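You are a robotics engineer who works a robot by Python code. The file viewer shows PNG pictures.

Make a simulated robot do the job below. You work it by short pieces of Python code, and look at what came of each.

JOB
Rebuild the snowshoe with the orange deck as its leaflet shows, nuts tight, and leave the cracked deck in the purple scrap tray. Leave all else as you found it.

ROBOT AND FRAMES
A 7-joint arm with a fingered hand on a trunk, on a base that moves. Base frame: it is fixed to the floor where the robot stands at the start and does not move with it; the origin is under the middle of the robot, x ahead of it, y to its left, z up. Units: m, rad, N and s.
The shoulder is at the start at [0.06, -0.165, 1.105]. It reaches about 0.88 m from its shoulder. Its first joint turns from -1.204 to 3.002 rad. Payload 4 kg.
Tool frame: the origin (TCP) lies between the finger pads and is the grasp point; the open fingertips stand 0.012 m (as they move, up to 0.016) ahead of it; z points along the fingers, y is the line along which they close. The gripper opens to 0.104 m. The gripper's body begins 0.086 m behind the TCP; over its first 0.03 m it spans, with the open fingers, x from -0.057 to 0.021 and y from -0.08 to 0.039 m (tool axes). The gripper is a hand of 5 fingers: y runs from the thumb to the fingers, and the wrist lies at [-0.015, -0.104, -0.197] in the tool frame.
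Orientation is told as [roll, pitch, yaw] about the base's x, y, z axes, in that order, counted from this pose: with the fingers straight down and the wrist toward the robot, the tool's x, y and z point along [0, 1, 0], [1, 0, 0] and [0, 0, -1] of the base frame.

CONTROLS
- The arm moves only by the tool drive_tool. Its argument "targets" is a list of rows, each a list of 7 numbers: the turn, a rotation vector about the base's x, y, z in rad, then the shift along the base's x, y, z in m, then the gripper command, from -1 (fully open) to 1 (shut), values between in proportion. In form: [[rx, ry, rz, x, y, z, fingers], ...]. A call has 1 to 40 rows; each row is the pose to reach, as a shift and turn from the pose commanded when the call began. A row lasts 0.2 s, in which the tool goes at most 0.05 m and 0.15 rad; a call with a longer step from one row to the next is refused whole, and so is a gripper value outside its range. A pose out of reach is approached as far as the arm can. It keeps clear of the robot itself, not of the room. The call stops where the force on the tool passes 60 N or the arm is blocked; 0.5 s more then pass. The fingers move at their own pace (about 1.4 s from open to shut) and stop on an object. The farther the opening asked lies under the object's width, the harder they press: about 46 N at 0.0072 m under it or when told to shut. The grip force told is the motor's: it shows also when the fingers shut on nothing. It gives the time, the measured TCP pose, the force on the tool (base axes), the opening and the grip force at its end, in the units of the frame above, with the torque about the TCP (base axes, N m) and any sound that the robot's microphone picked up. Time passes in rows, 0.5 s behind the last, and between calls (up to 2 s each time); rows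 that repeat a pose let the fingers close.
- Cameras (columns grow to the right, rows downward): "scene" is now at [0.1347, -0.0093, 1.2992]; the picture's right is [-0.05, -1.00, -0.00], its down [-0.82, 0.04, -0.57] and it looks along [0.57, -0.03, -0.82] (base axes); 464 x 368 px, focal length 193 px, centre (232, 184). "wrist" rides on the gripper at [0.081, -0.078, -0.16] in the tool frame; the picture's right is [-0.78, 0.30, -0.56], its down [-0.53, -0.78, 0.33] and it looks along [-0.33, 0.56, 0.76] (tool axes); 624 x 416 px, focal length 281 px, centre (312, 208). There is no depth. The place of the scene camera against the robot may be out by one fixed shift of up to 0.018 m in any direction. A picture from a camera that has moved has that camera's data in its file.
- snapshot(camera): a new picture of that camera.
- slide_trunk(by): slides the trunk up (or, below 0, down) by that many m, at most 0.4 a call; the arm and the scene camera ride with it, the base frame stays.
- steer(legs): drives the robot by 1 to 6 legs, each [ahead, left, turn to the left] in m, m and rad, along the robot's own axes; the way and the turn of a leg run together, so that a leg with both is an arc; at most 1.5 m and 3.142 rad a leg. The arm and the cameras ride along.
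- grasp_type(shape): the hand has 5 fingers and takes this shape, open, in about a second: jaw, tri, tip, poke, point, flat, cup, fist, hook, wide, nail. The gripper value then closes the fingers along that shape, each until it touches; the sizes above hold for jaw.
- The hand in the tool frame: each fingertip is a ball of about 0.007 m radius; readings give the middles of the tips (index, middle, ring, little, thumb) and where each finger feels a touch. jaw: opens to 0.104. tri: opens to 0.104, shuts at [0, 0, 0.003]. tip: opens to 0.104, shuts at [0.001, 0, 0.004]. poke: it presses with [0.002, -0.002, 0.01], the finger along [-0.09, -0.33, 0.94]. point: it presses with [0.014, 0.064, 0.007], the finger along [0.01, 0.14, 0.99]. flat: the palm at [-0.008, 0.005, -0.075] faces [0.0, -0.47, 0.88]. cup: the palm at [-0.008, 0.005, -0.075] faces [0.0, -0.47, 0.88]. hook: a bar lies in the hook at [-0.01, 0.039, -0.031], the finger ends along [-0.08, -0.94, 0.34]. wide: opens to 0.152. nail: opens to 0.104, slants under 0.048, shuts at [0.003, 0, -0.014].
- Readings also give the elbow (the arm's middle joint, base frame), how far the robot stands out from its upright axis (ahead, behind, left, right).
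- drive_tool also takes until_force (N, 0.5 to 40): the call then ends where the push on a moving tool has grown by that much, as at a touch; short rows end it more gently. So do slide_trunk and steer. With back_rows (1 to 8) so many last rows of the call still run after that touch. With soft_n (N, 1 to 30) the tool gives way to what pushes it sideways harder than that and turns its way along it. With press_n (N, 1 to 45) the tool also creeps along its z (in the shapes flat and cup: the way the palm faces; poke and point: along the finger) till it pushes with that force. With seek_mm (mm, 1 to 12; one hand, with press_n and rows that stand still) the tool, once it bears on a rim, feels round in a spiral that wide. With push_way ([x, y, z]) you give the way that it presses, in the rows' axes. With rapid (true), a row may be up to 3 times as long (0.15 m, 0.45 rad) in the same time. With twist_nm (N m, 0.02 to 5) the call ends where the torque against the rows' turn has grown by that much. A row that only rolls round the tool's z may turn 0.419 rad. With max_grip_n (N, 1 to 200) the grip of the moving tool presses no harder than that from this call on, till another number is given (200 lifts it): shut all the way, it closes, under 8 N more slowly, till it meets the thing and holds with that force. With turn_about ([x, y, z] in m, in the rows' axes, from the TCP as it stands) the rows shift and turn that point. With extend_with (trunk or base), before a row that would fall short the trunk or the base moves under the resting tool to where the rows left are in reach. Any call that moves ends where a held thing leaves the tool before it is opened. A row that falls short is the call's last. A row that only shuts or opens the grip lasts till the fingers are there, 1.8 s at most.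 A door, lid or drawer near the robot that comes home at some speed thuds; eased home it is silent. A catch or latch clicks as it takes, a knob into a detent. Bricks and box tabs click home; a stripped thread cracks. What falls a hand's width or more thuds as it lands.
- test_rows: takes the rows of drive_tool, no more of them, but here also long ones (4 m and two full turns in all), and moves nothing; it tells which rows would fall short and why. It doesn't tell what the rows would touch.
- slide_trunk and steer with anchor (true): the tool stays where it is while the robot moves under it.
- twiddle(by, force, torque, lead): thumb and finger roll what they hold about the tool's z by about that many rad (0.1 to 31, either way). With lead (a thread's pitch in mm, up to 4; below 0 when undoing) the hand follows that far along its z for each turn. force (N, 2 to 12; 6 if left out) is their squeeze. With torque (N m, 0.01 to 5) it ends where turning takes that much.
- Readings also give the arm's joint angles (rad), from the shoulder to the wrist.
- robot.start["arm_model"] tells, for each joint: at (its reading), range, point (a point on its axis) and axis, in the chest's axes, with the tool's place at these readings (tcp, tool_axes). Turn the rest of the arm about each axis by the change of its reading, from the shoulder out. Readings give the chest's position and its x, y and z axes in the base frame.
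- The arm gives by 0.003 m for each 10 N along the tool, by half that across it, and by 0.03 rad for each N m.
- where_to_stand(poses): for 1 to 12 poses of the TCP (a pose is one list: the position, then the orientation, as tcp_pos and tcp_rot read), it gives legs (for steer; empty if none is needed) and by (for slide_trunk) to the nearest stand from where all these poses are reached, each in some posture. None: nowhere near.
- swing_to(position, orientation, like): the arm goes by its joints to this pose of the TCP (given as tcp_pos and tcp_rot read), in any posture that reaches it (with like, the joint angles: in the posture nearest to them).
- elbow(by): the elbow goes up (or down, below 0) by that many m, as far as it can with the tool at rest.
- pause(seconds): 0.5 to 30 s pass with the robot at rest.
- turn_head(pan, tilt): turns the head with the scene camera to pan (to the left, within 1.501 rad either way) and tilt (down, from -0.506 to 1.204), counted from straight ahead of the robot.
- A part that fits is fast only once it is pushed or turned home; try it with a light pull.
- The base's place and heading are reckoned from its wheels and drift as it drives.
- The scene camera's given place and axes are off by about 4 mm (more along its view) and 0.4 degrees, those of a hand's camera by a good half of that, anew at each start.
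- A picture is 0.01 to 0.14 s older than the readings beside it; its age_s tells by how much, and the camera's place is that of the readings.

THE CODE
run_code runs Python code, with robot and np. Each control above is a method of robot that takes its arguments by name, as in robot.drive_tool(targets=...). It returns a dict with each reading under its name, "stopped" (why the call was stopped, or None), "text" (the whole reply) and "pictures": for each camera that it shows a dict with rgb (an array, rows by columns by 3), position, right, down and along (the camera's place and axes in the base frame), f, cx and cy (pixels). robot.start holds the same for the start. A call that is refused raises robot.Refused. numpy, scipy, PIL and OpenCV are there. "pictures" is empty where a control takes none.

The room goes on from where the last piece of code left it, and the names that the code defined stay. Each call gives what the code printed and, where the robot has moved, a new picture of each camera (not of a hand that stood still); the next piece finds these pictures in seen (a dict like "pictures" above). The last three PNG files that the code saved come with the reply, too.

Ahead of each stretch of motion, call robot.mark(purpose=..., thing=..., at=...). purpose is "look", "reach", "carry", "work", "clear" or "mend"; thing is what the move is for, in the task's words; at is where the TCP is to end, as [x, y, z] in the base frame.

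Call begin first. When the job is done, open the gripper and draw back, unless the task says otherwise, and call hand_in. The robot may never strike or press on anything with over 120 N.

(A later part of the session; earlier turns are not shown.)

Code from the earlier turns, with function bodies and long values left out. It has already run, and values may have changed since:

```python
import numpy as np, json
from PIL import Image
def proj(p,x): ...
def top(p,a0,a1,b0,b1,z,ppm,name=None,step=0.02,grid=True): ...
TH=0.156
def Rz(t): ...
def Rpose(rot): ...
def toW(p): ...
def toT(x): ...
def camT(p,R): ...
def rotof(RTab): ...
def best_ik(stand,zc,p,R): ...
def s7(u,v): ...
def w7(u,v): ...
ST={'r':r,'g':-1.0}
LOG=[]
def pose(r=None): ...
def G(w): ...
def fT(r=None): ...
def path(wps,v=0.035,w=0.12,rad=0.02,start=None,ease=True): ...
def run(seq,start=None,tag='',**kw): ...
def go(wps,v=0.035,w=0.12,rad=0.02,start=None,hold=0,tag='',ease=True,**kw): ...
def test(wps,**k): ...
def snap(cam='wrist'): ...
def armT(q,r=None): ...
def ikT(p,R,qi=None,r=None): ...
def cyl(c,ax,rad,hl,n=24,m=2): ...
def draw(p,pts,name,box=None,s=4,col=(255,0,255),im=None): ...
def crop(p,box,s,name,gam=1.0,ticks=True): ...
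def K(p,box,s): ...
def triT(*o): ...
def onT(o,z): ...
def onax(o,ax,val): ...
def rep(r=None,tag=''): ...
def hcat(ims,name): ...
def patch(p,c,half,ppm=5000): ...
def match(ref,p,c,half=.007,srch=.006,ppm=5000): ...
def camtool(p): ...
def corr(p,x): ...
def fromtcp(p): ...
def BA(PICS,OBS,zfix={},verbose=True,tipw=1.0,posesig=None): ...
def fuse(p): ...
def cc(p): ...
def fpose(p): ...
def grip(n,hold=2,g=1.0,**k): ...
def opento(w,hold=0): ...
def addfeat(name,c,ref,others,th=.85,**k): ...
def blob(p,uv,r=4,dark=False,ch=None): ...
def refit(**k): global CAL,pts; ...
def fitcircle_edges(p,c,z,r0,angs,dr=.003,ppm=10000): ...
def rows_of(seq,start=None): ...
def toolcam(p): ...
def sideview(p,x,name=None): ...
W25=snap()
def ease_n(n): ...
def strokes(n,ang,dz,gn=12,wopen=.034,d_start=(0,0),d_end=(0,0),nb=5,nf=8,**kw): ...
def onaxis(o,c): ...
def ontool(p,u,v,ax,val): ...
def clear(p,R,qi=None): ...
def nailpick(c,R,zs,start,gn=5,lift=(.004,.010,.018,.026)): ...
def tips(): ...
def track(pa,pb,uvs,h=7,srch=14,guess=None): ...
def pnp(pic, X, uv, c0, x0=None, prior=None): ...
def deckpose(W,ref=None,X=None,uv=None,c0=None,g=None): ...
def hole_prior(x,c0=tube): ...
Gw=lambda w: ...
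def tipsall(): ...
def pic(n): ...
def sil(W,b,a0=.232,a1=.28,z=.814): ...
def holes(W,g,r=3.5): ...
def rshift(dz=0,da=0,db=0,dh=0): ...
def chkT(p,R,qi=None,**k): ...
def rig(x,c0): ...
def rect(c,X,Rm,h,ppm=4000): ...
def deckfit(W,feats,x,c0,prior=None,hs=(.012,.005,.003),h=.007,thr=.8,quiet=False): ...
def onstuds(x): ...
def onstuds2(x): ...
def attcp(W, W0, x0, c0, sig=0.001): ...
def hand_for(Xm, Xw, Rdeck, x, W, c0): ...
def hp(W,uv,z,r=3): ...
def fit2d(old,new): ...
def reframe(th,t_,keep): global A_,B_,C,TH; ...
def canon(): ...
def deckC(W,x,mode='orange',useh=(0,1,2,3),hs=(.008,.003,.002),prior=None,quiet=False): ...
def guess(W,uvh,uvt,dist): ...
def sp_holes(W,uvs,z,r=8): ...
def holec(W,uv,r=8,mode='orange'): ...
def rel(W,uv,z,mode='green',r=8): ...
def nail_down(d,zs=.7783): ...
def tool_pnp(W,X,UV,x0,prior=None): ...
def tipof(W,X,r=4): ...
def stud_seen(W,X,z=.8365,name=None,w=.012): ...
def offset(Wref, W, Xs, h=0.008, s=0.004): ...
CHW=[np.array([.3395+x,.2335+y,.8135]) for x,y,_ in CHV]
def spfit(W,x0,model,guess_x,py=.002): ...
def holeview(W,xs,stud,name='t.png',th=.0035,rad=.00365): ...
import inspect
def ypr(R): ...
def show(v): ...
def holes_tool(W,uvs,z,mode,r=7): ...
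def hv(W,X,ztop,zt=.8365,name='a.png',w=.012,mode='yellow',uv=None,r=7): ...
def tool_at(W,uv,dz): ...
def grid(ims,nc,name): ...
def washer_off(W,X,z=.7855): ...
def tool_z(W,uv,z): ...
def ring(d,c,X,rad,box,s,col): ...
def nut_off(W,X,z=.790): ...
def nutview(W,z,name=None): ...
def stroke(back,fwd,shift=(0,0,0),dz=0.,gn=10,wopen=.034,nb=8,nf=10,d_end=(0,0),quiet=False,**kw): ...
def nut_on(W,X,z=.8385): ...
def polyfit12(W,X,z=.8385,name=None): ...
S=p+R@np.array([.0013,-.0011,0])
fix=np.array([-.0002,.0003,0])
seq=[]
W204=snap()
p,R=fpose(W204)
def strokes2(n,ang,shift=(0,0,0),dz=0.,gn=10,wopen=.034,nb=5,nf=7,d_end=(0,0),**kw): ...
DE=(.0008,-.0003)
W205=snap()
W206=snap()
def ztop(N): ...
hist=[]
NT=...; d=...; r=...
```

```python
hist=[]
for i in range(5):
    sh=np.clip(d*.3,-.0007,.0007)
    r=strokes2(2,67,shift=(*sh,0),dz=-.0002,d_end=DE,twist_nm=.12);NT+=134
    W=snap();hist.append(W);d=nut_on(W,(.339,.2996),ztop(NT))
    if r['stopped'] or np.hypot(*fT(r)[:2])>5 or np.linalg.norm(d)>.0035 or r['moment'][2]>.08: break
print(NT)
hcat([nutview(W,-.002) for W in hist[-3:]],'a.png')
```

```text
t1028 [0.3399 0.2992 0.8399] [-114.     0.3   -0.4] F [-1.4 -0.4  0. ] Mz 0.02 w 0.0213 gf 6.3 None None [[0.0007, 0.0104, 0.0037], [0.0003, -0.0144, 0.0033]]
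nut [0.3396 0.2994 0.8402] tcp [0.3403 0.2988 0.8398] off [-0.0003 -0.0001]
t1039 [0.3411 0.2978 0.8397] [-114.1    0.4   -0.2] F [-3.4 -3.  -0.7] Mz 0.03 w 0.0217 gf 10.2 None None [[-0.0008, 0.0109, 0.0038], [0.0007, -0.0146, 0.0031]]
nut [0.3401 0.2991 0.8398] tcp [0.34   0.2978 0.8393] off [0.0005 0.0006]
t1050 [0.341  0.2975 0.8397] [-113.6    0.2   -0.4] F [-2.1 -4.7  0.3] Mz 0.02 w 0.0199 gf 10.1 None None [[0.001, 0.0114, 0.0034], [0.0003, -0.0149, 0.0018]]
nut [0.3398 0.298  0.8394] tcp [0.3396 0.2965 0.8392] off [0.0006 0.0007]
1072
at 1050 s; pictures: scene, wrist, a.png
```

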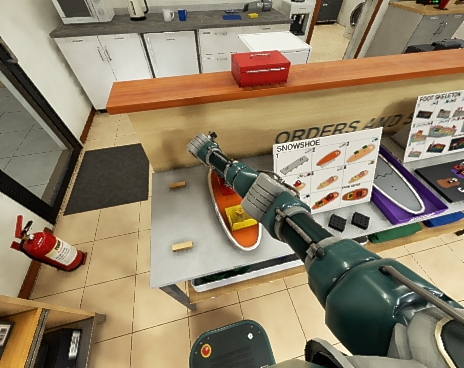

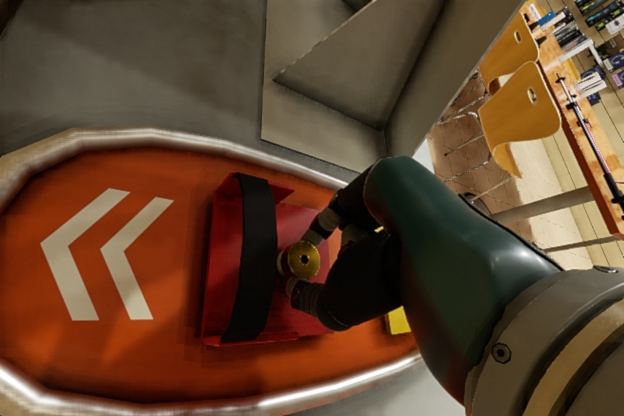

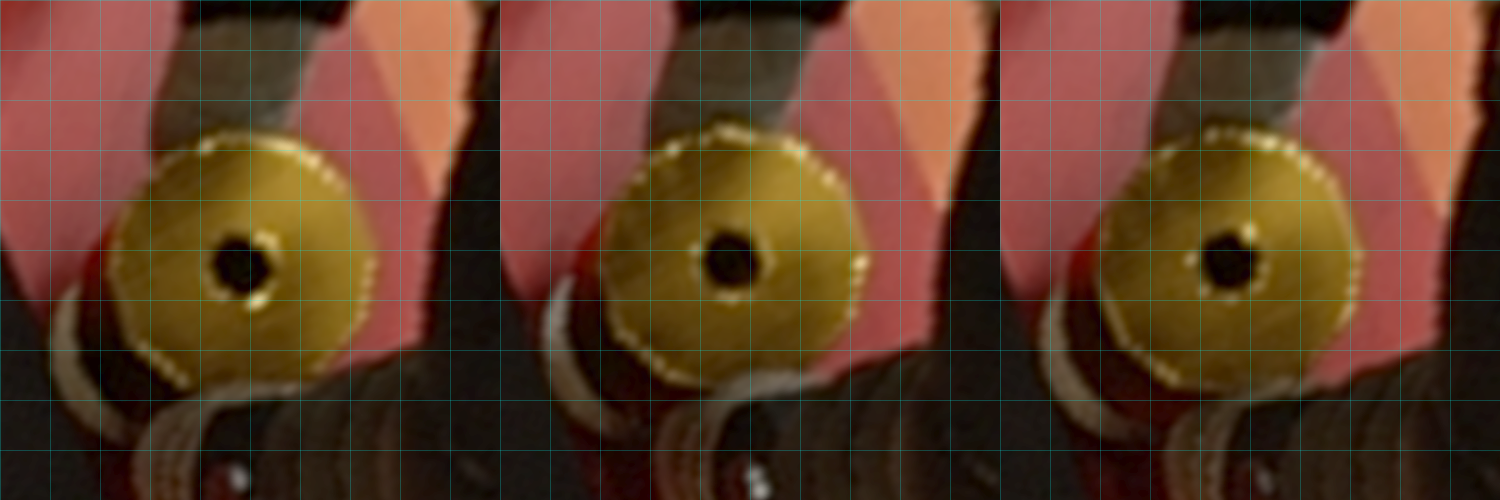

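```python
pics=[pc for cam,pc in LOG if cam=='wrist' and pc['r']['time_s']>967]
XR=list(CHW)+[np.array(x) for x in [(.292,.356,.8215),(.386,.356,.8215)]]
import io,contextlib
for W in pics:
    with contextlib.redirect_stdout(io.StringIO()): D=offset(W204,W,XR,h=.007)
    A=np.c_[D[:,:2]-[.3395,.2995],np.ones(len(D))];o=(D[:,2:]-D[:,:2]);om=o.mean(0)
    c=cc(W);Q=onT((c,*holec(W,proj(c,toW([.3395,.299,.840])),7,'orange')),.840)[:2]-om
    print(W['r']['time_s'],len(D),(om*1000).round(1),Q.round(4),'h',round(float((Q-[.3395,.2995])@[.34,-.94])/.68*1000,1))
crop(pics[-1],(230,200,350,340),6,'a.png',gam=.45)
print(ST['r']['text'])
```

```text
968.2 8 [0. 0.] [0.3404 0.297 ] h 3.9
973.8 8 [-1.1  0.3] [0.3405 0.2976] h 3.1
984.6 8 [0.5 0.7] [0.3398 0.2979] h 2.3
995.2 8 [ 0.4 -0.6] [0.3398 0.2976] h 2.8
1005.8 8 [0.5 0.6] [0.3398 0.2979] h 2.4
1016.2 8 [-0.1  0.2] [0.3398 0.2982] h 1.9
1028.2 8 [0.  0.4] [0.3396 0.2988] h 1.1
1038.9 8 [0.5 0.7] [0.3396 0.2986] h 1.3
1049.9 8 [ 0.1 -0.3] [0.3395 0.2987] h 1.1
time_s: 1049.9
tcp_pos: [0.6986, -0.0087, 0.8397]
tcp_rot: [-0.007, -0.003, -0.27]
ft_force: [-1.4, -4.9, 0.3]
moment: [-0.01, 0.02, 0.02]
width: 0.0199
grip_force: 10.1
shape: tip
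fingertips: [[-0.0001, 0.0145, 0.0035], [-0.0087, -0.0015, -0.0572], [-0.0251, -0.0051, -0.0646], [-0.0368, -0.0046, -0.0714], [-0.002, -0.0191, 0.0029]]
touch: [[0.001, 0.0114, 0.0034], -, -, -, [0.0003, -0.0149, 0.0018]]
joint angles: [1.012, 0.021, -0.881, 0.586, 0.293, -1.906, 2.368]
elbow: [0.7512, -0.271, 1.0974]
joints allow a turn about the tool's z of: [0.175, -3.84]
trunk travel left (down, up): [-0.764, 0.146]
robot x, y, heading: [0.6487, -0.64, 1.714]
stands out: [0.707, 0.24, 0.24, 0.24]
chest position: [0.6475, -0.6387, 1.2692]
chest axes: [[-0.1435, 0.9897, -0.0027], [-0.9897, -0.1435, 0.0008], [0.0004, 0.0028, 1.0]]
head pan, tilt: [-0.248, 0.901]
at 1050 s; pictures: a.png
```

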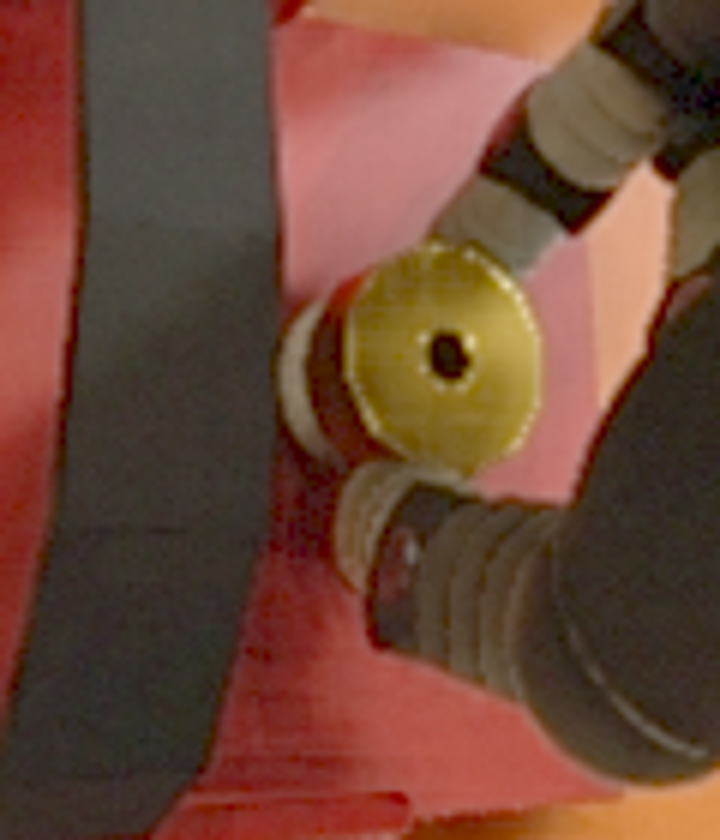

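```python
hist=[];sh=np.array([.0003,.0011])
for i in range(2):
    r=strokes2(2,67,shift=(*sh,-.0003),dz=-.0002,d_end=DE,twist_nm=.12);NT+=134
    W=snap();hist.append(W);d=nut_on(W,(.339,.2996),ztop(NT));sh=np.clip(d*.3,-.0005,.0005)
    if r['stopped'] or np.hypot(*fT(r)[:2])>5 or np.linalg.norm(d)>.0035 or r['moment'][2]>.08: break
print(NT)
hcat([nutview(W,-.001) for W in hist[-3:]],'a.png')
```

```text
t1062 [0.3392 0.2984 0.8387] [-113.9    0.5   -0.2] F [-2.3 -2.6 -0.2] Mz 0.05 w 0.017 gf 9.9 None None [[0.0003, 0.0111, 0.0041], [-0.0012, -0.014, 0.0024]]
nut [0.3388 0.2986 0.839 ] tcp [0.3393 0.2976 0.8378] off [-0.0001  0.0002]
t1073 [0.3402 0.2985 0.8378] [-114.     0.3   -0.3] F [-2.8 -3.   0.7] Mz 0.03 w 0.0209 gf 9.9 None None [[0.0002, 0.0108, 0.004], [0.0001, -0.0141, 0.0029]]
nut [0.3393 0.2991 0.8386] tcp [0.3397 0.2973 0.8373] off [0.    0.001]
1340
at 1073 s; pictures: scene, wrist, a.png
```

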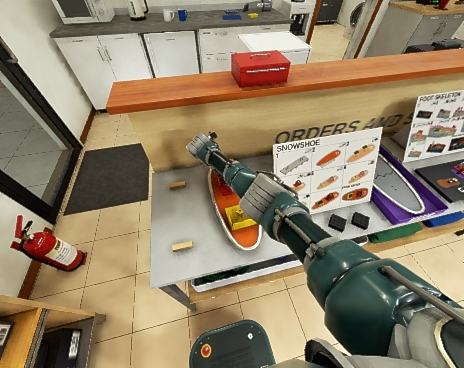

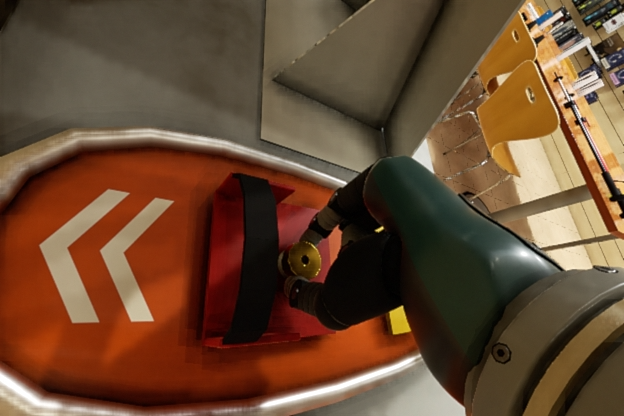

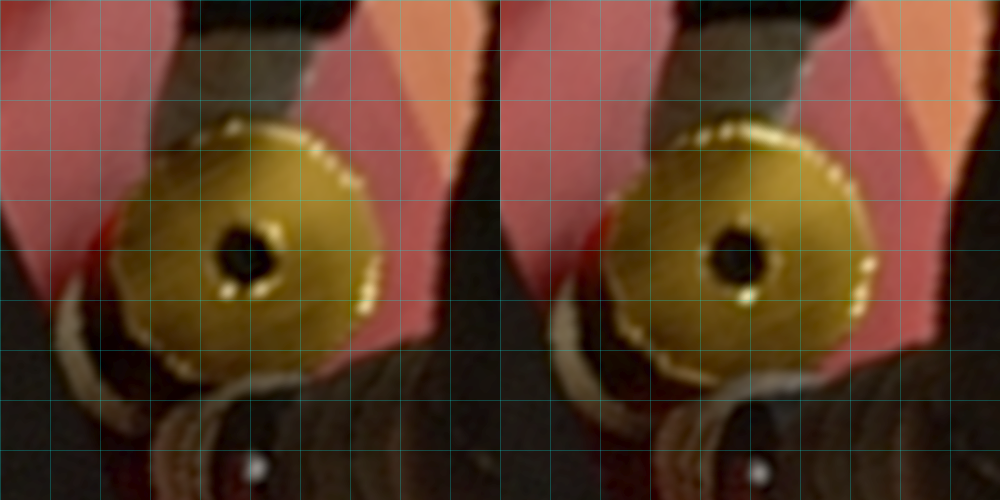

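```python
W207=hist[-1]
def nv(W,z):
    im=nutview(W,z);return Image.fromarray(((np.asarray(im)/255.)**.7*255).astype('uint8'))
hcat([nv(W25,-.001),nv(W205,-.002),nv(W207,-.001)],'a.png')
for W in [W25]+hist:
    with contextlib.redirect_stdout(io.StringIO()): D=offset(W204,W,XR,h=.007) if W is not W25 else None
    om=(D[:,2:]-D[:,:2]).mean(0) if D is not None else np.zeros(2)
    c=cc(W);Q=onT((c,*holec(W,proj(c,toW([.3395,.299,.840])),7,'orange')),.840)[:2]-om
    print(W['r']['time_s'],(om*1000).round(1),Q.round(4),'h',round(float((Q-[.3395,.2995])@[.34,-.94])/.68*1000,1))
hcat([top(cc(W),.28,.40,.26,.37,.8215,5000,None,step=.01) for W in (W25,W207)],'b.png')
```

```text
240.4 [0. 0.] [0.3378 0.2982] h 0.9
1061.6 [-0.7 -0.1] [0.3394 0.2994] h 0.1
1072.6 [-0.2  0.4] [0.3392 0.2996] h -0.3
at 1073 s; pictures: a.png, b.png
```

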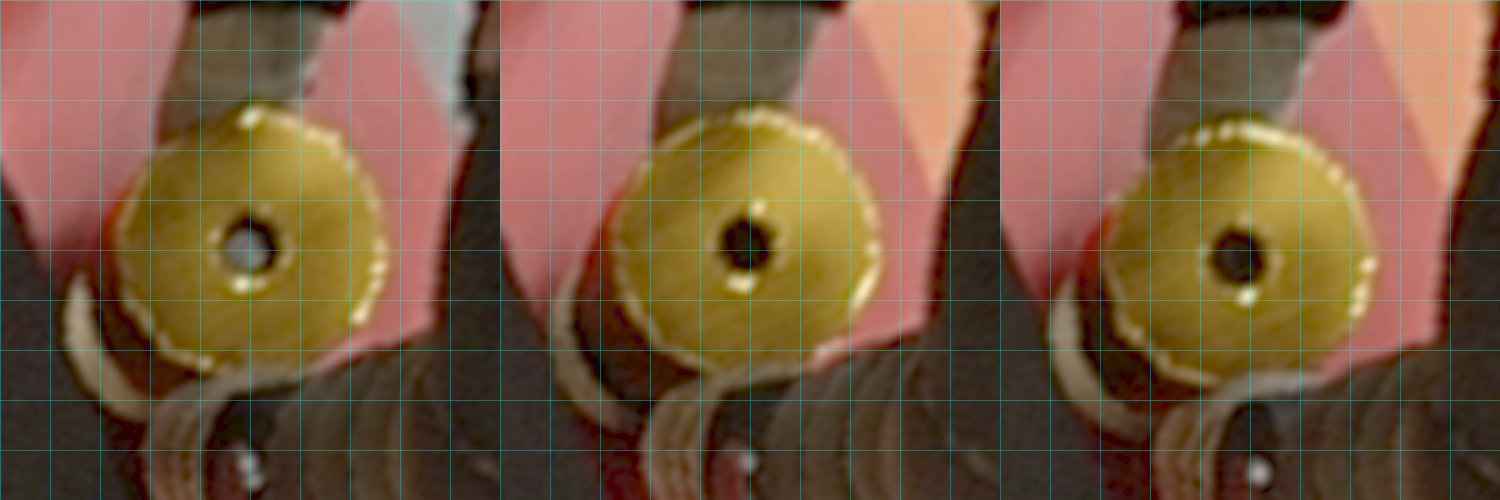

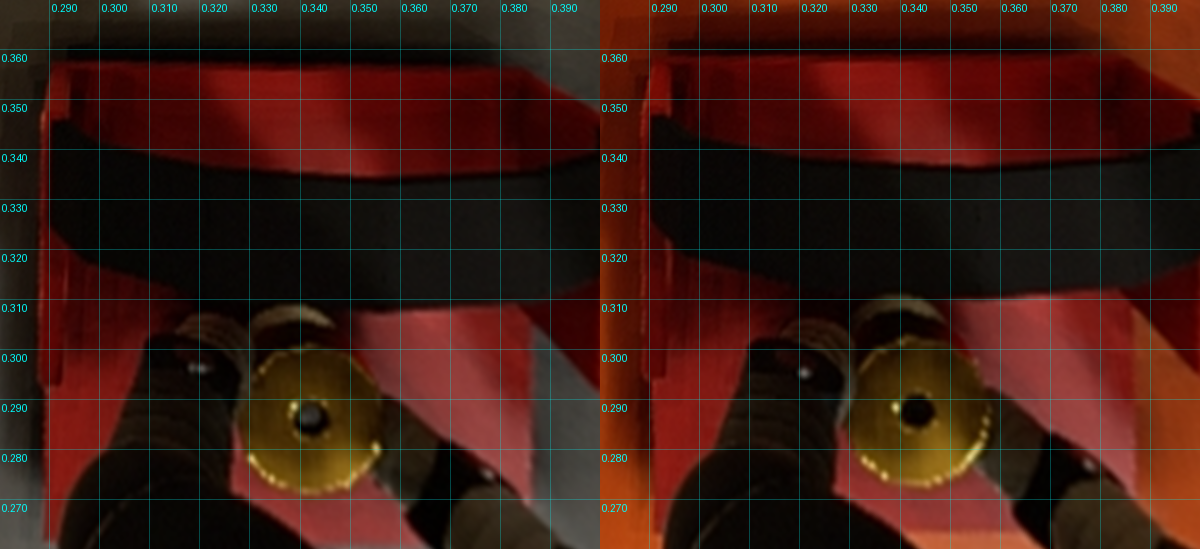

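```python
hist=[];sh=np.array([0,.0003])
def phase(W,X):
    with contextlib.redirect_stdout(io.StringIO()) as f: I=polyfit12(W,X)
    return f.getvalue().split('[')[0].strip(),I
print(phase(W207,(.3393,.2991))[0])
for i in range(4):
    r=strokes2(1,67,shift=(*sh,0),dz=-.00015,d_end=DE,twist_nm=.09,gn=14,nf=9);NT+=67
    W=snap();hist.append(W);d=nut_on(W,(.339,.2996),ztop(NT));sh=np.clip(d*.3,-.0005,.0005);print(phase(W,(.3393,.2991))[0])
    if r['stopped'] or np.hypot(*fT(r)[:2])>5.5 or np.linalg.norm(d)>.003 or r['moment'][2]>.07: break
print(NT)
hcat([nv(W,-.001) for W in hist[-3:]],'a.png')
```

```text
phase 6
t1079 [0.3388 0.2964 0.8367] [-113.7    0.2   -0.5] F [-7.4 -8.3  0.4] Mz 0.01 w 0.0249 gf 13.7 None None [[0.0011, 0.0117, 0.0025], [0.0005, -0.0146, 0.0016]]
nut [0.3397 0.2983 0.8384] tcp [0.3385 0.2964 0.8369] off [0.0016 0.0012]
phase 0
1407
at 1079 s; pictures: scene, wrist, a.png
```

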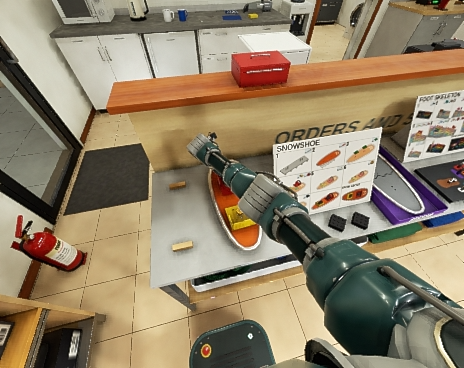

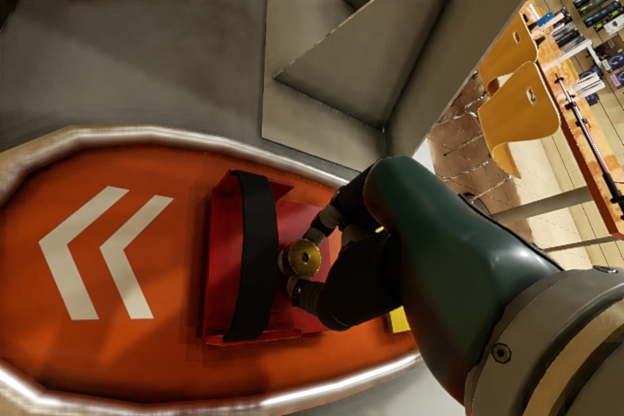

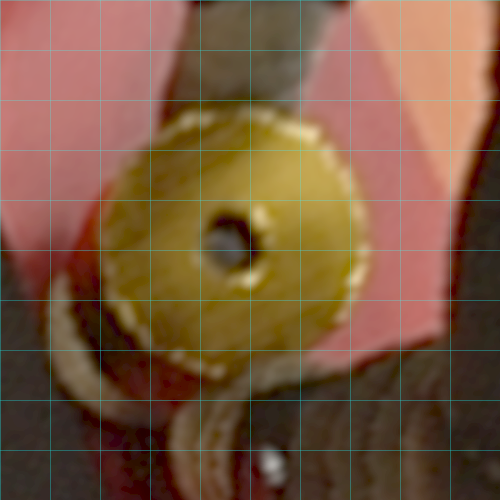

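```python
print(ST['r']['text'])
W208=hist[-1]
opento(.034,0)
W209=snap();d=nut_on(W209,(.339,.299),.8385);print(phase(W209,(.3393,.2991))[0])
p,R=pose()
a=np.radians(64);de=Rz(TH)@np.array([-.0008,-.0002,0])
rows=[[0,0,float(a*s),float(de[0]*s),float(de[1]*s),0,G(.034)] for s in list(ease_n(6))+[1,1]]
r=robot.drive_tool(targets=rows);ST['r']=r;rep()
W210=snap();d=nut_on(W210,(.339,.299),.8385);ph,I=phase(W210,(.3393,.2991));print(ph)
hcat([nv(W209,-.001),nv(W210,-.001),I],'a.png')
```

```text
time_s: 1079.1
tcp_pos: [0.6966, -0.0101, 0.8367]
tcp_rot: [-0.008, -0.004, -0.271]
ft_force: [-6.1, -9.3, 0.4]
moment: [0.0, 0.01, 0.01]
width: 0.0249
grip_force: 13.7
shape: tip
fingertips: [[-0.0002, 0.0155, 0.0031], [-0.0088, -0.002, -0.0588], [-0.0247, -0.0049, -0.0652], [-0.0365, -0.0059, -0.0704], [-0.0031, -0.0174, 0.0024]]
touch: [[0.0011, 0.0117, 0.0025], -, -, -, [0.0005, -0.0146, 0.0016]]
joint angles: [1.007, -0.002, -0.826, 0.552, 0.23, -1.894, 2.347]
elbow: [0.7432, -0.27, 1.1013]
joints allow a turn about the tool's z of: [0.175, -3.84]
trunk travel left (down, up): [-0.764, 0.146]
robot x, y, heading: [0.6486, -0.64, 1.716]
stands out: [0.707, 0.24, 0.24, 0.24]
chest position: [0.6463, -0.6397, 1.2697]
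chest axes: [[-0.1435, 0.9896, -0.0019], [-0.9896, -0.1435, 0.0002], [0.0, 0.0019, 1.0]]
head pan, tilt: [-0.248, 0.901]
open p [0.3393 0.2964 0.835 ] ypr [-1.137e+02  2.000e-01 -1.000e-01] F [-0.9 -1.1  0.8] M [ 0.    0.03 -0.02] w 0.0335 gf 0.1 q [1.0, 0.0, -0.82, 0.58, 0.22, -1.9, 2.36] {'mean force': [-1.0, -1.69, 0.32]}
nut [0.34   0.2987 0.8385] tcp [0.3388 0.2962 0.8356] off [0.0017 0.0018]
phase 22
 p [0.3419 0.2991 0.8383] ypr [-50.    0.3  -0.3] F [-0.3 -0.4  0.3] M [-0.01  0.04  0.  ] w 0.0349 gf 0.0 q [0.82, 0.4, -1.08, 1.34, 0.23, -1.6, 1.65] {'mean force': [0.19, 0.29, -0.02], 'touch': [[0.0031, 0.0263, 0.0113], None, None, None, None]}
nut [0.3409 0.2997 0.8385] tcp [0.3415 0.2993 0.8375] off [0.0002 0.0005]
phase 22
at 1084 s; pictures: scene, wrist, a.png
```

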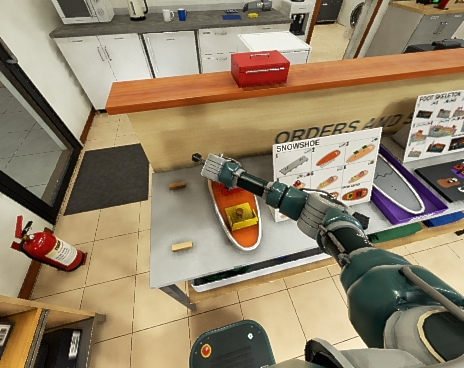

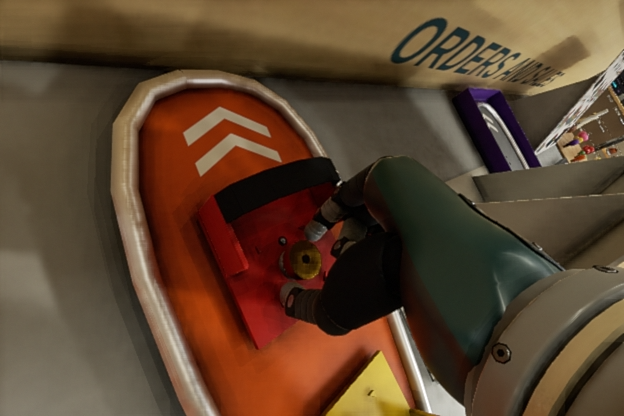

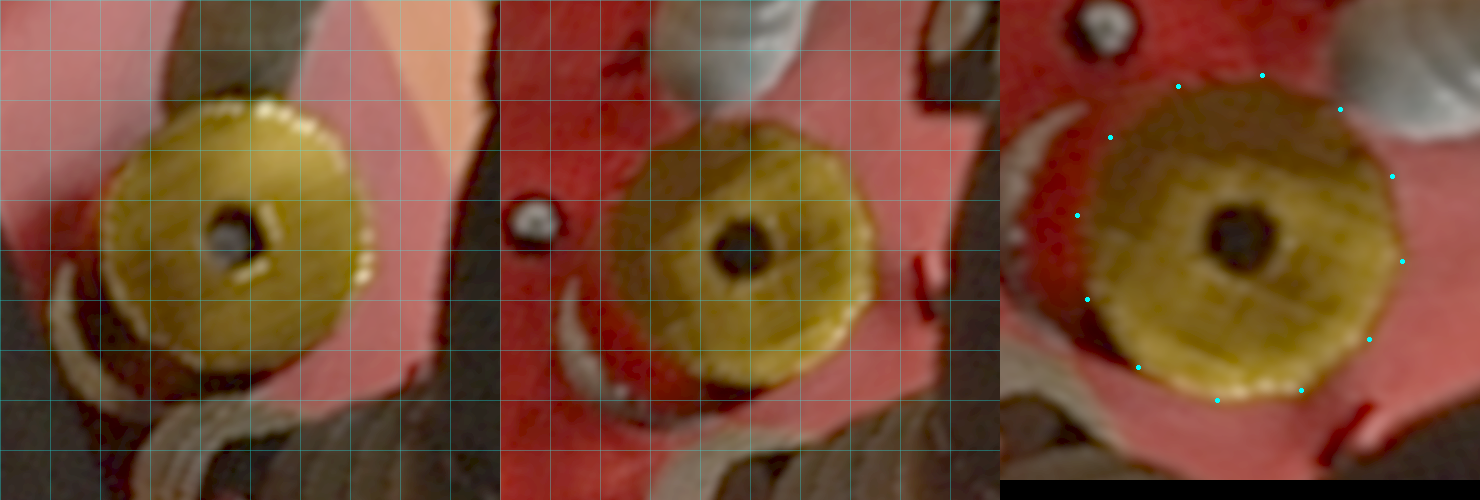

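```python
r=robot.drive_tool(targets=[[0,0,0,0,0,.0005,1.]]*3,max_grip_n=30);ST['r']=r;ST['g']=1.;rep()
hist=[];W=snap();hist.append(W);nut_on(W,(.340,.299),.8385);print(phase(W,(.3403,.2991))[0])
for i in range(5):
    r=robot.drive_tool(targets=[[0,0,float(-.052*(k+1)),0,0,0,1.] for k in range(4)],twist_nm=.15);ST['r']=r
    p,R=pose();F=fT(r);print('yaw',ypr(R)[0],'Ftool',(R.T@F).round(1),'Mz',r['moment'][2],'w',r['width'],r['stopped'],r.get('sound'),np.array(r['fingertips'])[[0,4]].tolist(),[x for x in r['touch'] if x])
    W=snap();hist.append(W);nut_on(W,(.340,.299),.8385);print(phase(W,(.3403,.2991))[0])
    if r['stopped'] or np.hypot(*F[:2])>9 or r['moment'][2]>.2: break
grid([nv(W,-.001) for W in hist],3,'a.png')
```

```text
p [0.3422 0.2993 0.8381] ypr [-50.    0.5  -0.3] F [1.1 0.4 0.1] M [-0.01  0.02  0.04] w 0.0179 gf 29.6 q [0.82, 0.4, -1.08, 1.34, 0.23, -1.59, 1.65] {'mean force': [0.1, 0.32, -0.22], 'touch': [[-0.0008, 0.0115, 0.0037], None, None, None, [0.0006, -0.0145, 0.002]]}
nut [0.341  0.2999 0.8385] tcp [0.3417 0.2995 0.8373] off [0.0001 0.0005]
phase 20
yaw -61.8 Ftool [ 0.1 -1.4  0.5] Mz 0.04 w 0.0176 None None [[0.0004, 0.015, 0.0048], [-0.001, -0.0177, 0.0022]] [[0.0002, 0.012, 0.0034], [-0.0014, -0.0143, 0.0022]]
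nut [0.3399 0.2996 0.8385] tcp [0.3414 0.2989 0.8371] off [-0.0007  0.0006]
phase 8
yaw -73.8 Ftool [-2.  -0.  -0.4] Mz -0.01 w 0.0173 None None [[0.0004, 0.015, 0.0048], [-0.0007, -0.0179, 0.0023]] [[0.0, 0.0109, 0.005], [0.0011, -0.0143, 0.003]]
nut [0.3406 0.2993 0.8385] tcp [0.3412 0.2984 0.8374] off [0.0002 0.0007]
phase 0
yaw -85.8 Ftool [-1.5 -0.9  0.2] Mz 0.05 w 0.0173 None None [[0.0004, 0.015, 0.0048], [-0.0007, -0.0179, 0.0023]] [[0.0005, 0.0107, 0.004], [-0.0005, -0.0136, 0.0021]]
nut [0.3396 0.2992 0.8385] tcp [0.3409 0.2975 0.8371] off [-0.0006  0.0012]
phase 18
yaw -97.8 Ftool [-2.9  0.2 -0.3] Mz 0.0 w 0.0171 None None [[0.0004, 0.015, 0.0048], [-0.0013, -0.0185, 0.0019]] [[-0.0004, 0.0112, 0.0041], [-0.001, -0.014, 0.0017]]
nut [0.3406 0.2986 0.8385] tcp [0.3406 0.298  0.8375] off [0.0007 0.    ]
phase 6
yaw -109.6 Ftool [-3.7  0.6  0.1] Mz 0.0 w 0.0171 None None [[0.0004, 0.015, 0.0048], [-0.0013, -0.0185, 0.0019]] [[-0.001, 0.0108, 0.0034], [-0.0009, -0.0142, 0.0026]]
nut [0.3399 0.2984 0.8385] tcp [0.3401 0.2981 0.8374] off [ 0.0002 -0.0004]
phase 24
at 1092 s; pictures: scene, wrist, a.png
```

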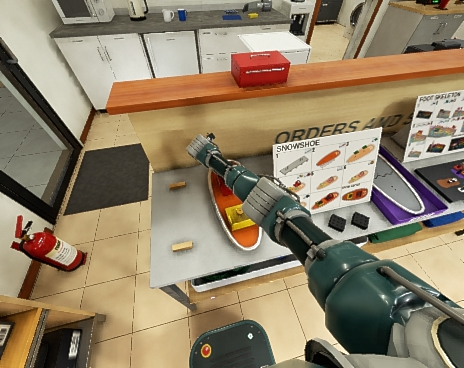

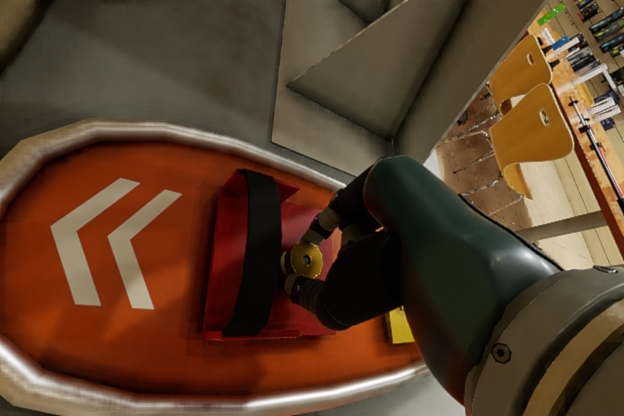

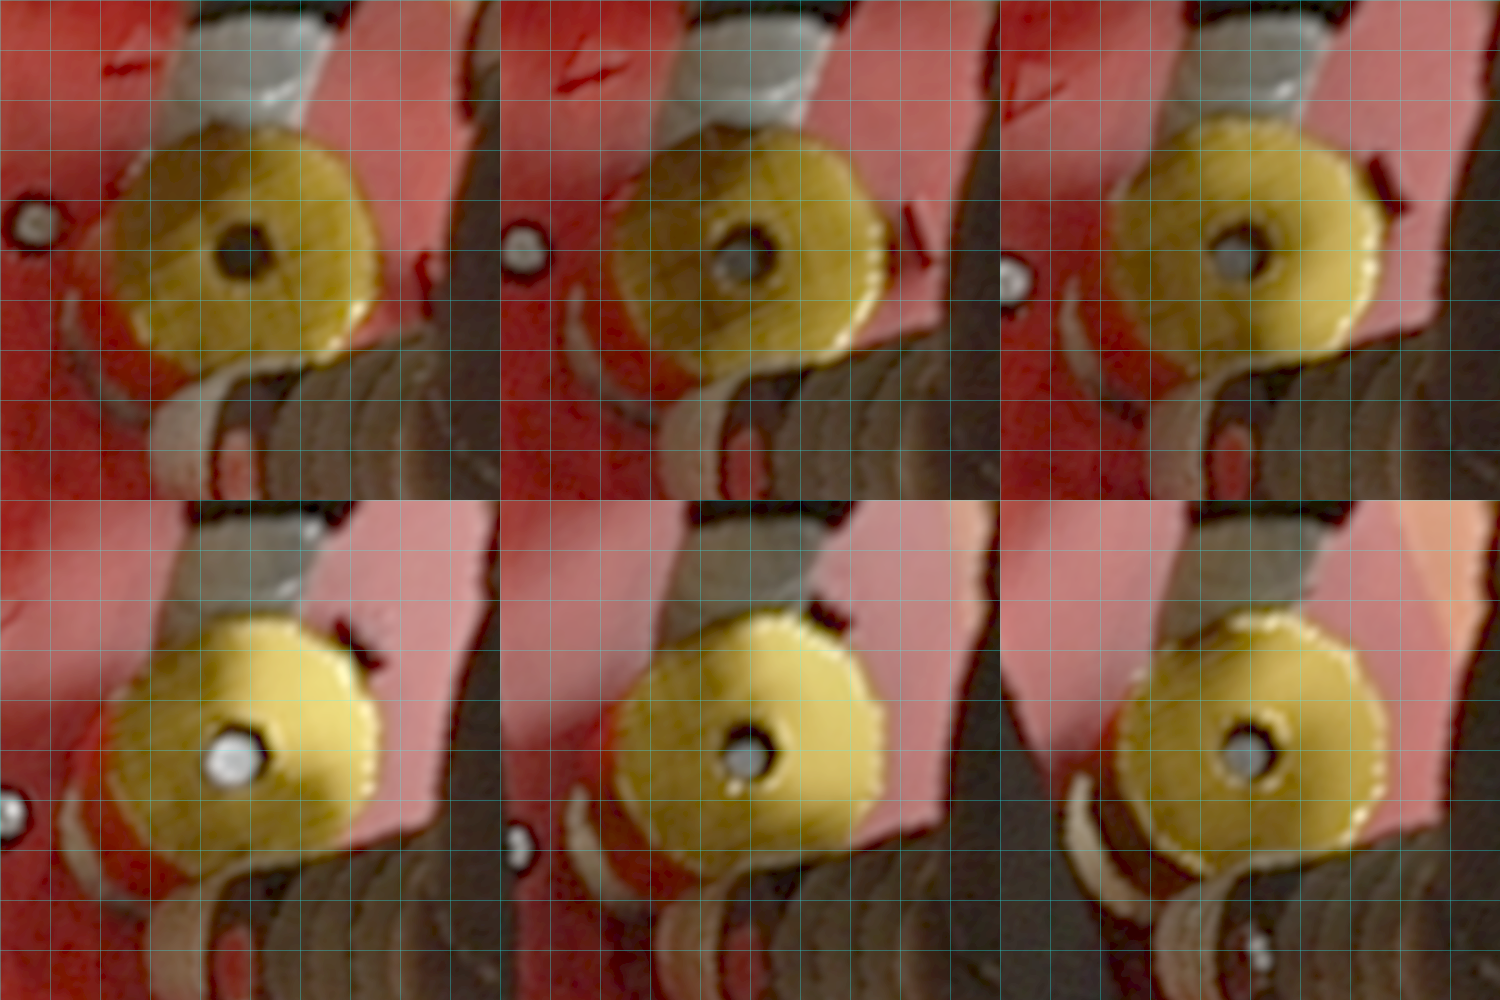

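```python
def firm_stroke(back,fwd,X,d_back=(0,0),d_end=(0,0),tw=.15,gn=30,step=.075):
    M=Rz(TH);db=M@np.r_[d_back,0];de=M@np.r_[d_end,0];a=np.radians(back)
    rows=[[0,0,0,0,0,0,G(.032)]]+[[0,0,a*s,*(db*s),G(.032)] for s in list(ease_n(6))+[1]]+[[0,0,a,*db,1.]]*3
    r=robot.drive_tool(targets=[[float(x) for x in w] for w in rows],max_grip_n=gn);ST['r']=r;ST['g']=1.
    def info(r):
        p,R=pose();F=fT(r);W=snap()
        with contextlib.redirect_stdout(io.StringIO()): d=nut_on(W,X,.8385)
        print('t%.0f'%r['time_s'],p.round(4),'yaw',ypr(R)[0],'Ftool',(R.T@F).round(1),'Mz',r['moment'][2],'w',r['width'],'off tool',(R.T@np.r_[d,0])[:2].round(4),phase(W,X)[0],r['stopped'],r.get('sound'),np.array(r['fingertips'])[[0,4],0].tolist());return W
    Wa=info(r);f=np.radians(fwd);n=int(np.ceil(f/step))
    rows=[[0,0,-f*s,*(de*s),1.] for s in np.arange(1,n+1)/n]
    r=robot.drive_tool(targets=[[float(x) for x in w] for w in rows],twist_nm=tw);ST['r']=r
    return Wa,info(r)
Wa,Wb=firm_stroke(59.6,60,(.340,.299),d_end=(-.0003,-.0007))
hcat([nv(Wa,-.001),nv(Wb,-.001)],'a.png')
```

```text
t1097 [0.3406 0.299  0.8372] yaw -50.1 Ftool [-0.9 -0.8  1.1] Mz -0.02 w 0.0182 off tool [0.0003 0.0006] phase 26 None None [0.001, 0.0004]
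t1100 [0.3403 0.2994 0.8373] yaw -109.9 Ftool [-3.3  3.1  1. ] Mz 0.04 w 0.0176 off tool [-0.0001  0.0006] phase 0 None None [0.0001, -0.0009]
at 1100 s; pictures: scene, wrist, a.png
```

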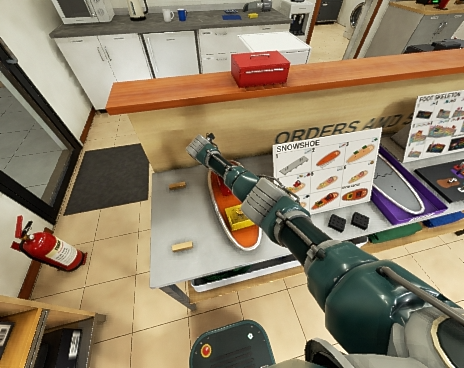

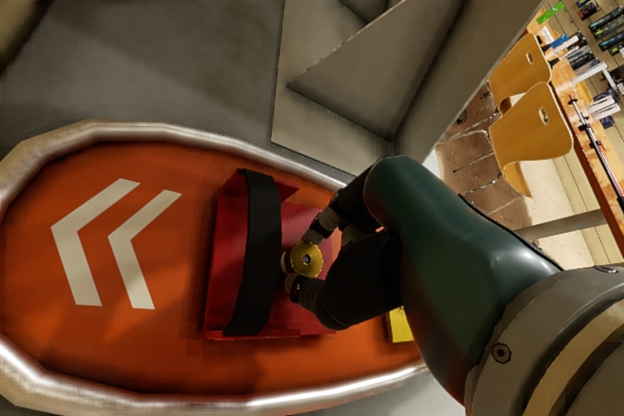

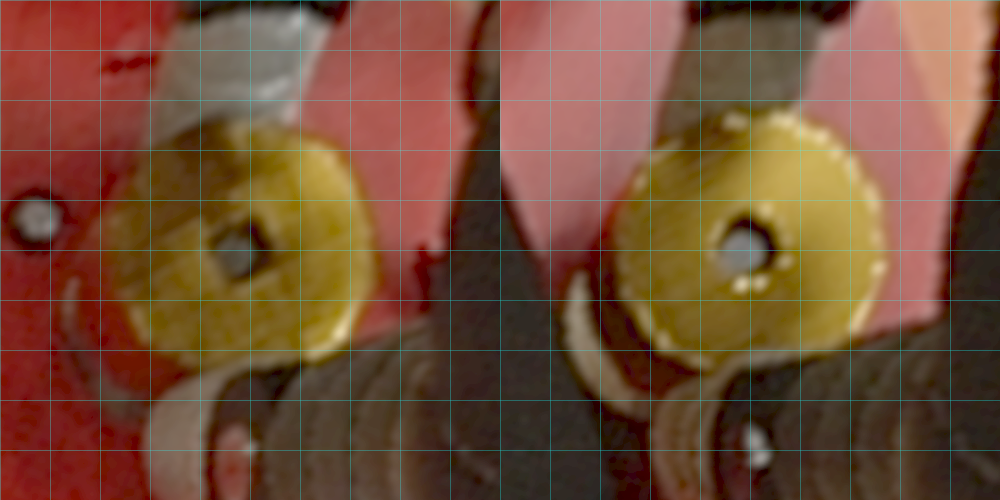

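```python
Wa,Wb=firm_stroke(59.8,52,(.340,.299),d_back=(.0005,0),d_end=(0,-.0008))
hcat([nv(Wa,-.001),nv(Wb,-.001)],'a.png')
```

```text
t1105 [0.3417 0.2985 0.8372] yaw -50.3 Ftool [ 0.6  0.8 -0.2] Mz 0.05 w 0.0187 off tool [0.0007 0.0013] phase 10 None None [0.001, 0.0003]
t1108 [0.3414 0.2989 0.837 ] yaw -102.2 Ftool [-2.9 -2.  -0.9] Mz 0.02 w 0.0176 off tool [-0.0001  0.0002] phase 22 None None [0.0002, -0.0019]
at 1108 s; pictures: scene, wrist, a.png
```

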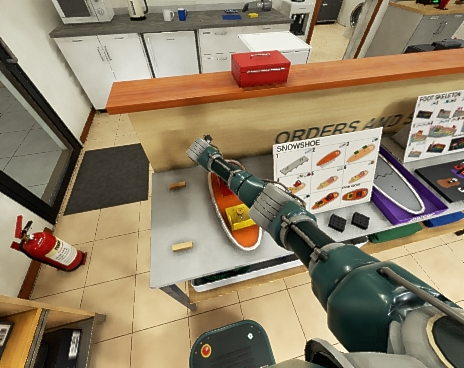

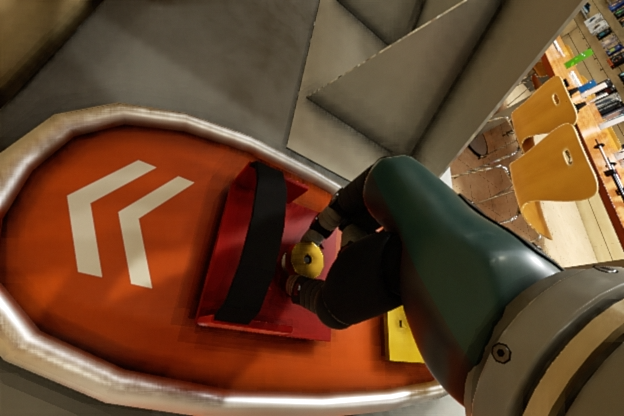

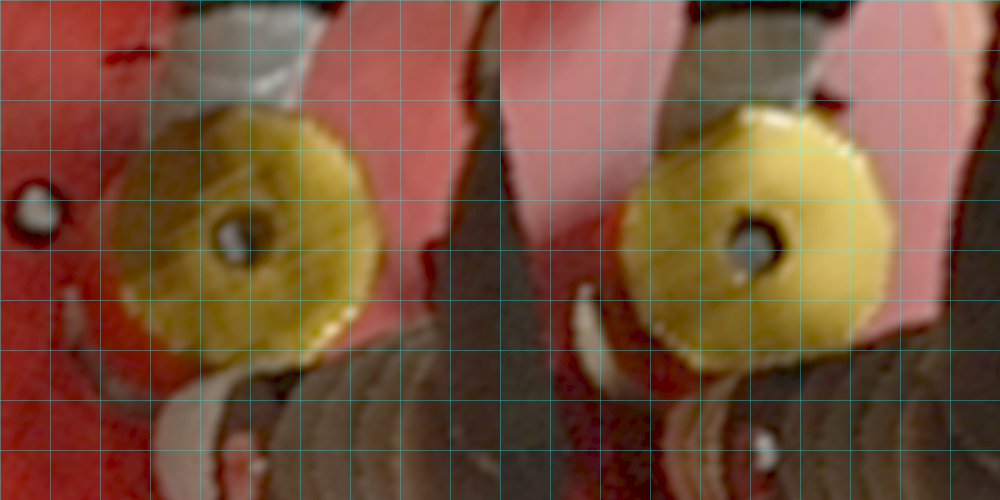

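```python
pics=[pc for cam,pc in LOG if cam=='wrist' and pc['r']['time_s']>967 and ypr(fpose(pc)[1])[0]<-95]
def stud_depth(W,X=(.340,.299)):
    c=cc(W);im=np.asarray(top(c,X[0]-.016,X[0]+.016,X[1]-.016,X[1]+.016,.8385,14000,None,grid=False))
    return Image.fromarray(((im/255.)**.55*255).astype('uint8'))
for W in pics:
    with contextlib.redirect_stdout(io.StringIO()): D=offset(W204,W,XR,h=.007)
    om=(D[:,2:]-D[:,:2]).mean(0)
    c=cc(W);cp=toT(c['position']);u=np.array([.3395,.2995])-cp[:2];sl=np.linalg.norm(u)/(cp[2]-.84);u/=np.linalg.norm(u)
    with contextlib.redirect_stdout(io.StringIO()) as f: polyfit12(W,(.340,.299))
    x=[float(v) for v in f.getvalue().split('[')[1].split(']')[0].split()]
    Q0=onT((c,*holec(W,proj(c,toW([.340,.299,.8385])),7,'orange')),.8385)[:2];Q=Q0+np.array([x[0]-240,240-x[1]])/12000-om
    print(W['r']['time_s'],ypr(fpose(W)[1])[0],len(D),Q.round(4),'top z',round(.8385+float((Q-[.3395,.2995])@u)/sl,4))
hcat([stud_depth(W25,(.338,.298)),stud_depth(pics[-3]),stud_depth(pics[-2]),stud_depth(pics[-1])],'a.png')
```

```text
968.2 -114.2 8 [0.3407 0.2966] top z 0.8432
973.8 -113.8 8 [0.3408 0.2966] top z 0.843
984.6 -114.1 8 [0.3401 0.2968] top z 0.8425
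995.2 -114.2 8 [0.3399 0.2963] top z 0.843
1005.8 -114.2 8 [0.3401 0.2968] top z 0.8424
1016.2 -113.9 8 [0.3403 0.2971] top z 0.8422
1028.2 -114.0 8 [0.3398 0.2976] top z 0.8411
1038.9 -114.1 8 [0.3398 0.2974] top z 0.8414
1049.9 -113.7 8 [0.3399 0.2977] top z 0.8412
1061.6 -114.0 8 [0.3396 0.2982] top z 0.8403
1072.6 -114.1 8 [0.3394 0.2985] top z 0.8398
1079.1 -113.7 8 [0.3402 0.2981] top z 0.8407
1081.5 -113.8 8 [0.3403 0.2982] top z 0.8407
1091.0 -97.8 7 [0.3405 0.2981] top z 0.841
1092.1 -109.7 8 [0.3403 0.2983] top z 0.8405
1100.2 -110.0 8 [0.3401 0.2987] top z 0.8399
1107.8 -102.3 7 [0.3405 0.2985] top z 0.8405
at 1108 s; pictures: a.png
```

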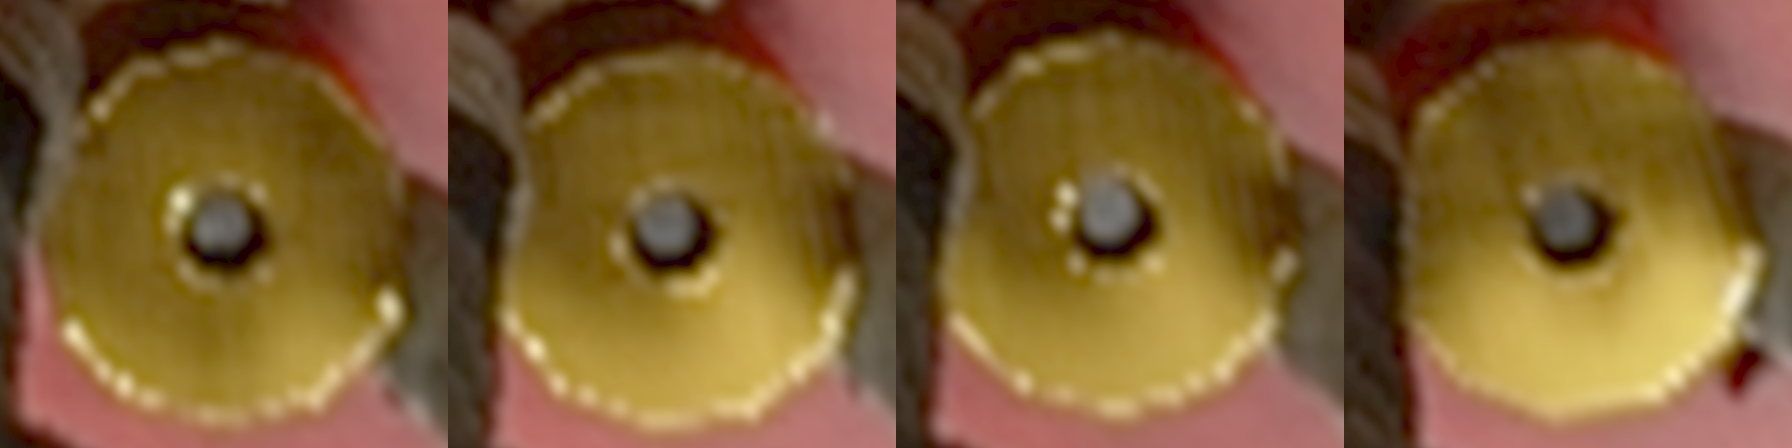

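```python
src=inspect.getsource(firm_stroke).replace('G(.032)','G(.034)');exec(src)
bk=53;hist=[]
for i in range(4):
    Wa,Wb=firm_stroke(bk,65,(.340,.299),d_back=(0,.0007),d_end=(0,-.0008));bk=65;hist+=[Wa,Wb]
    r=ST['r']
    if r['stopped'] or r['moment'][2]>.09 or np.hypot(*fT(r)[:2])>7: break
grid([nv(W,-.001) for W in hist[-4:]],2,'a.png')
```

```text
t1112 [0.3417 0.299  0.8374] yaw -49.2 Ftool [-0.  -2.  -0.1] Mz 0.0 w 0.0215 off tool [0.002 0.002] phase 24 None None [0.0002, -0.0001]
t1115 [0.3419 0.2972 0.8369] yaw -113.9 Ftool [-2.5 -4.5 -0.6] Mz 0.08 w 0.0212 off tool [0.0015 0.0002] phase 0 None None [0.0014, -0.0011]
t1121 [0.3436 0.2966 0.8361] yaw -49.5 Ftool [-7.2 -0.7 -0.7] Mz -0.05 w 0.018 off tool [0.0042 0.0004] phase 22 None None [-0.0005, -0.0029]
t1125 [0.34   0.2883 0.8356] yaw -87.6 Ftool [-12.6  -1.4  -3.2] Mz 0.17 w 0.0151 off tool [0.0099 0.0014] phase 18 stopped in row 11: the torque grew by the amount asked; the commanded pose is now the measured one None [0.0008, 0.0033]
at 1125 s; pictures: scene, wrist, a.png
```

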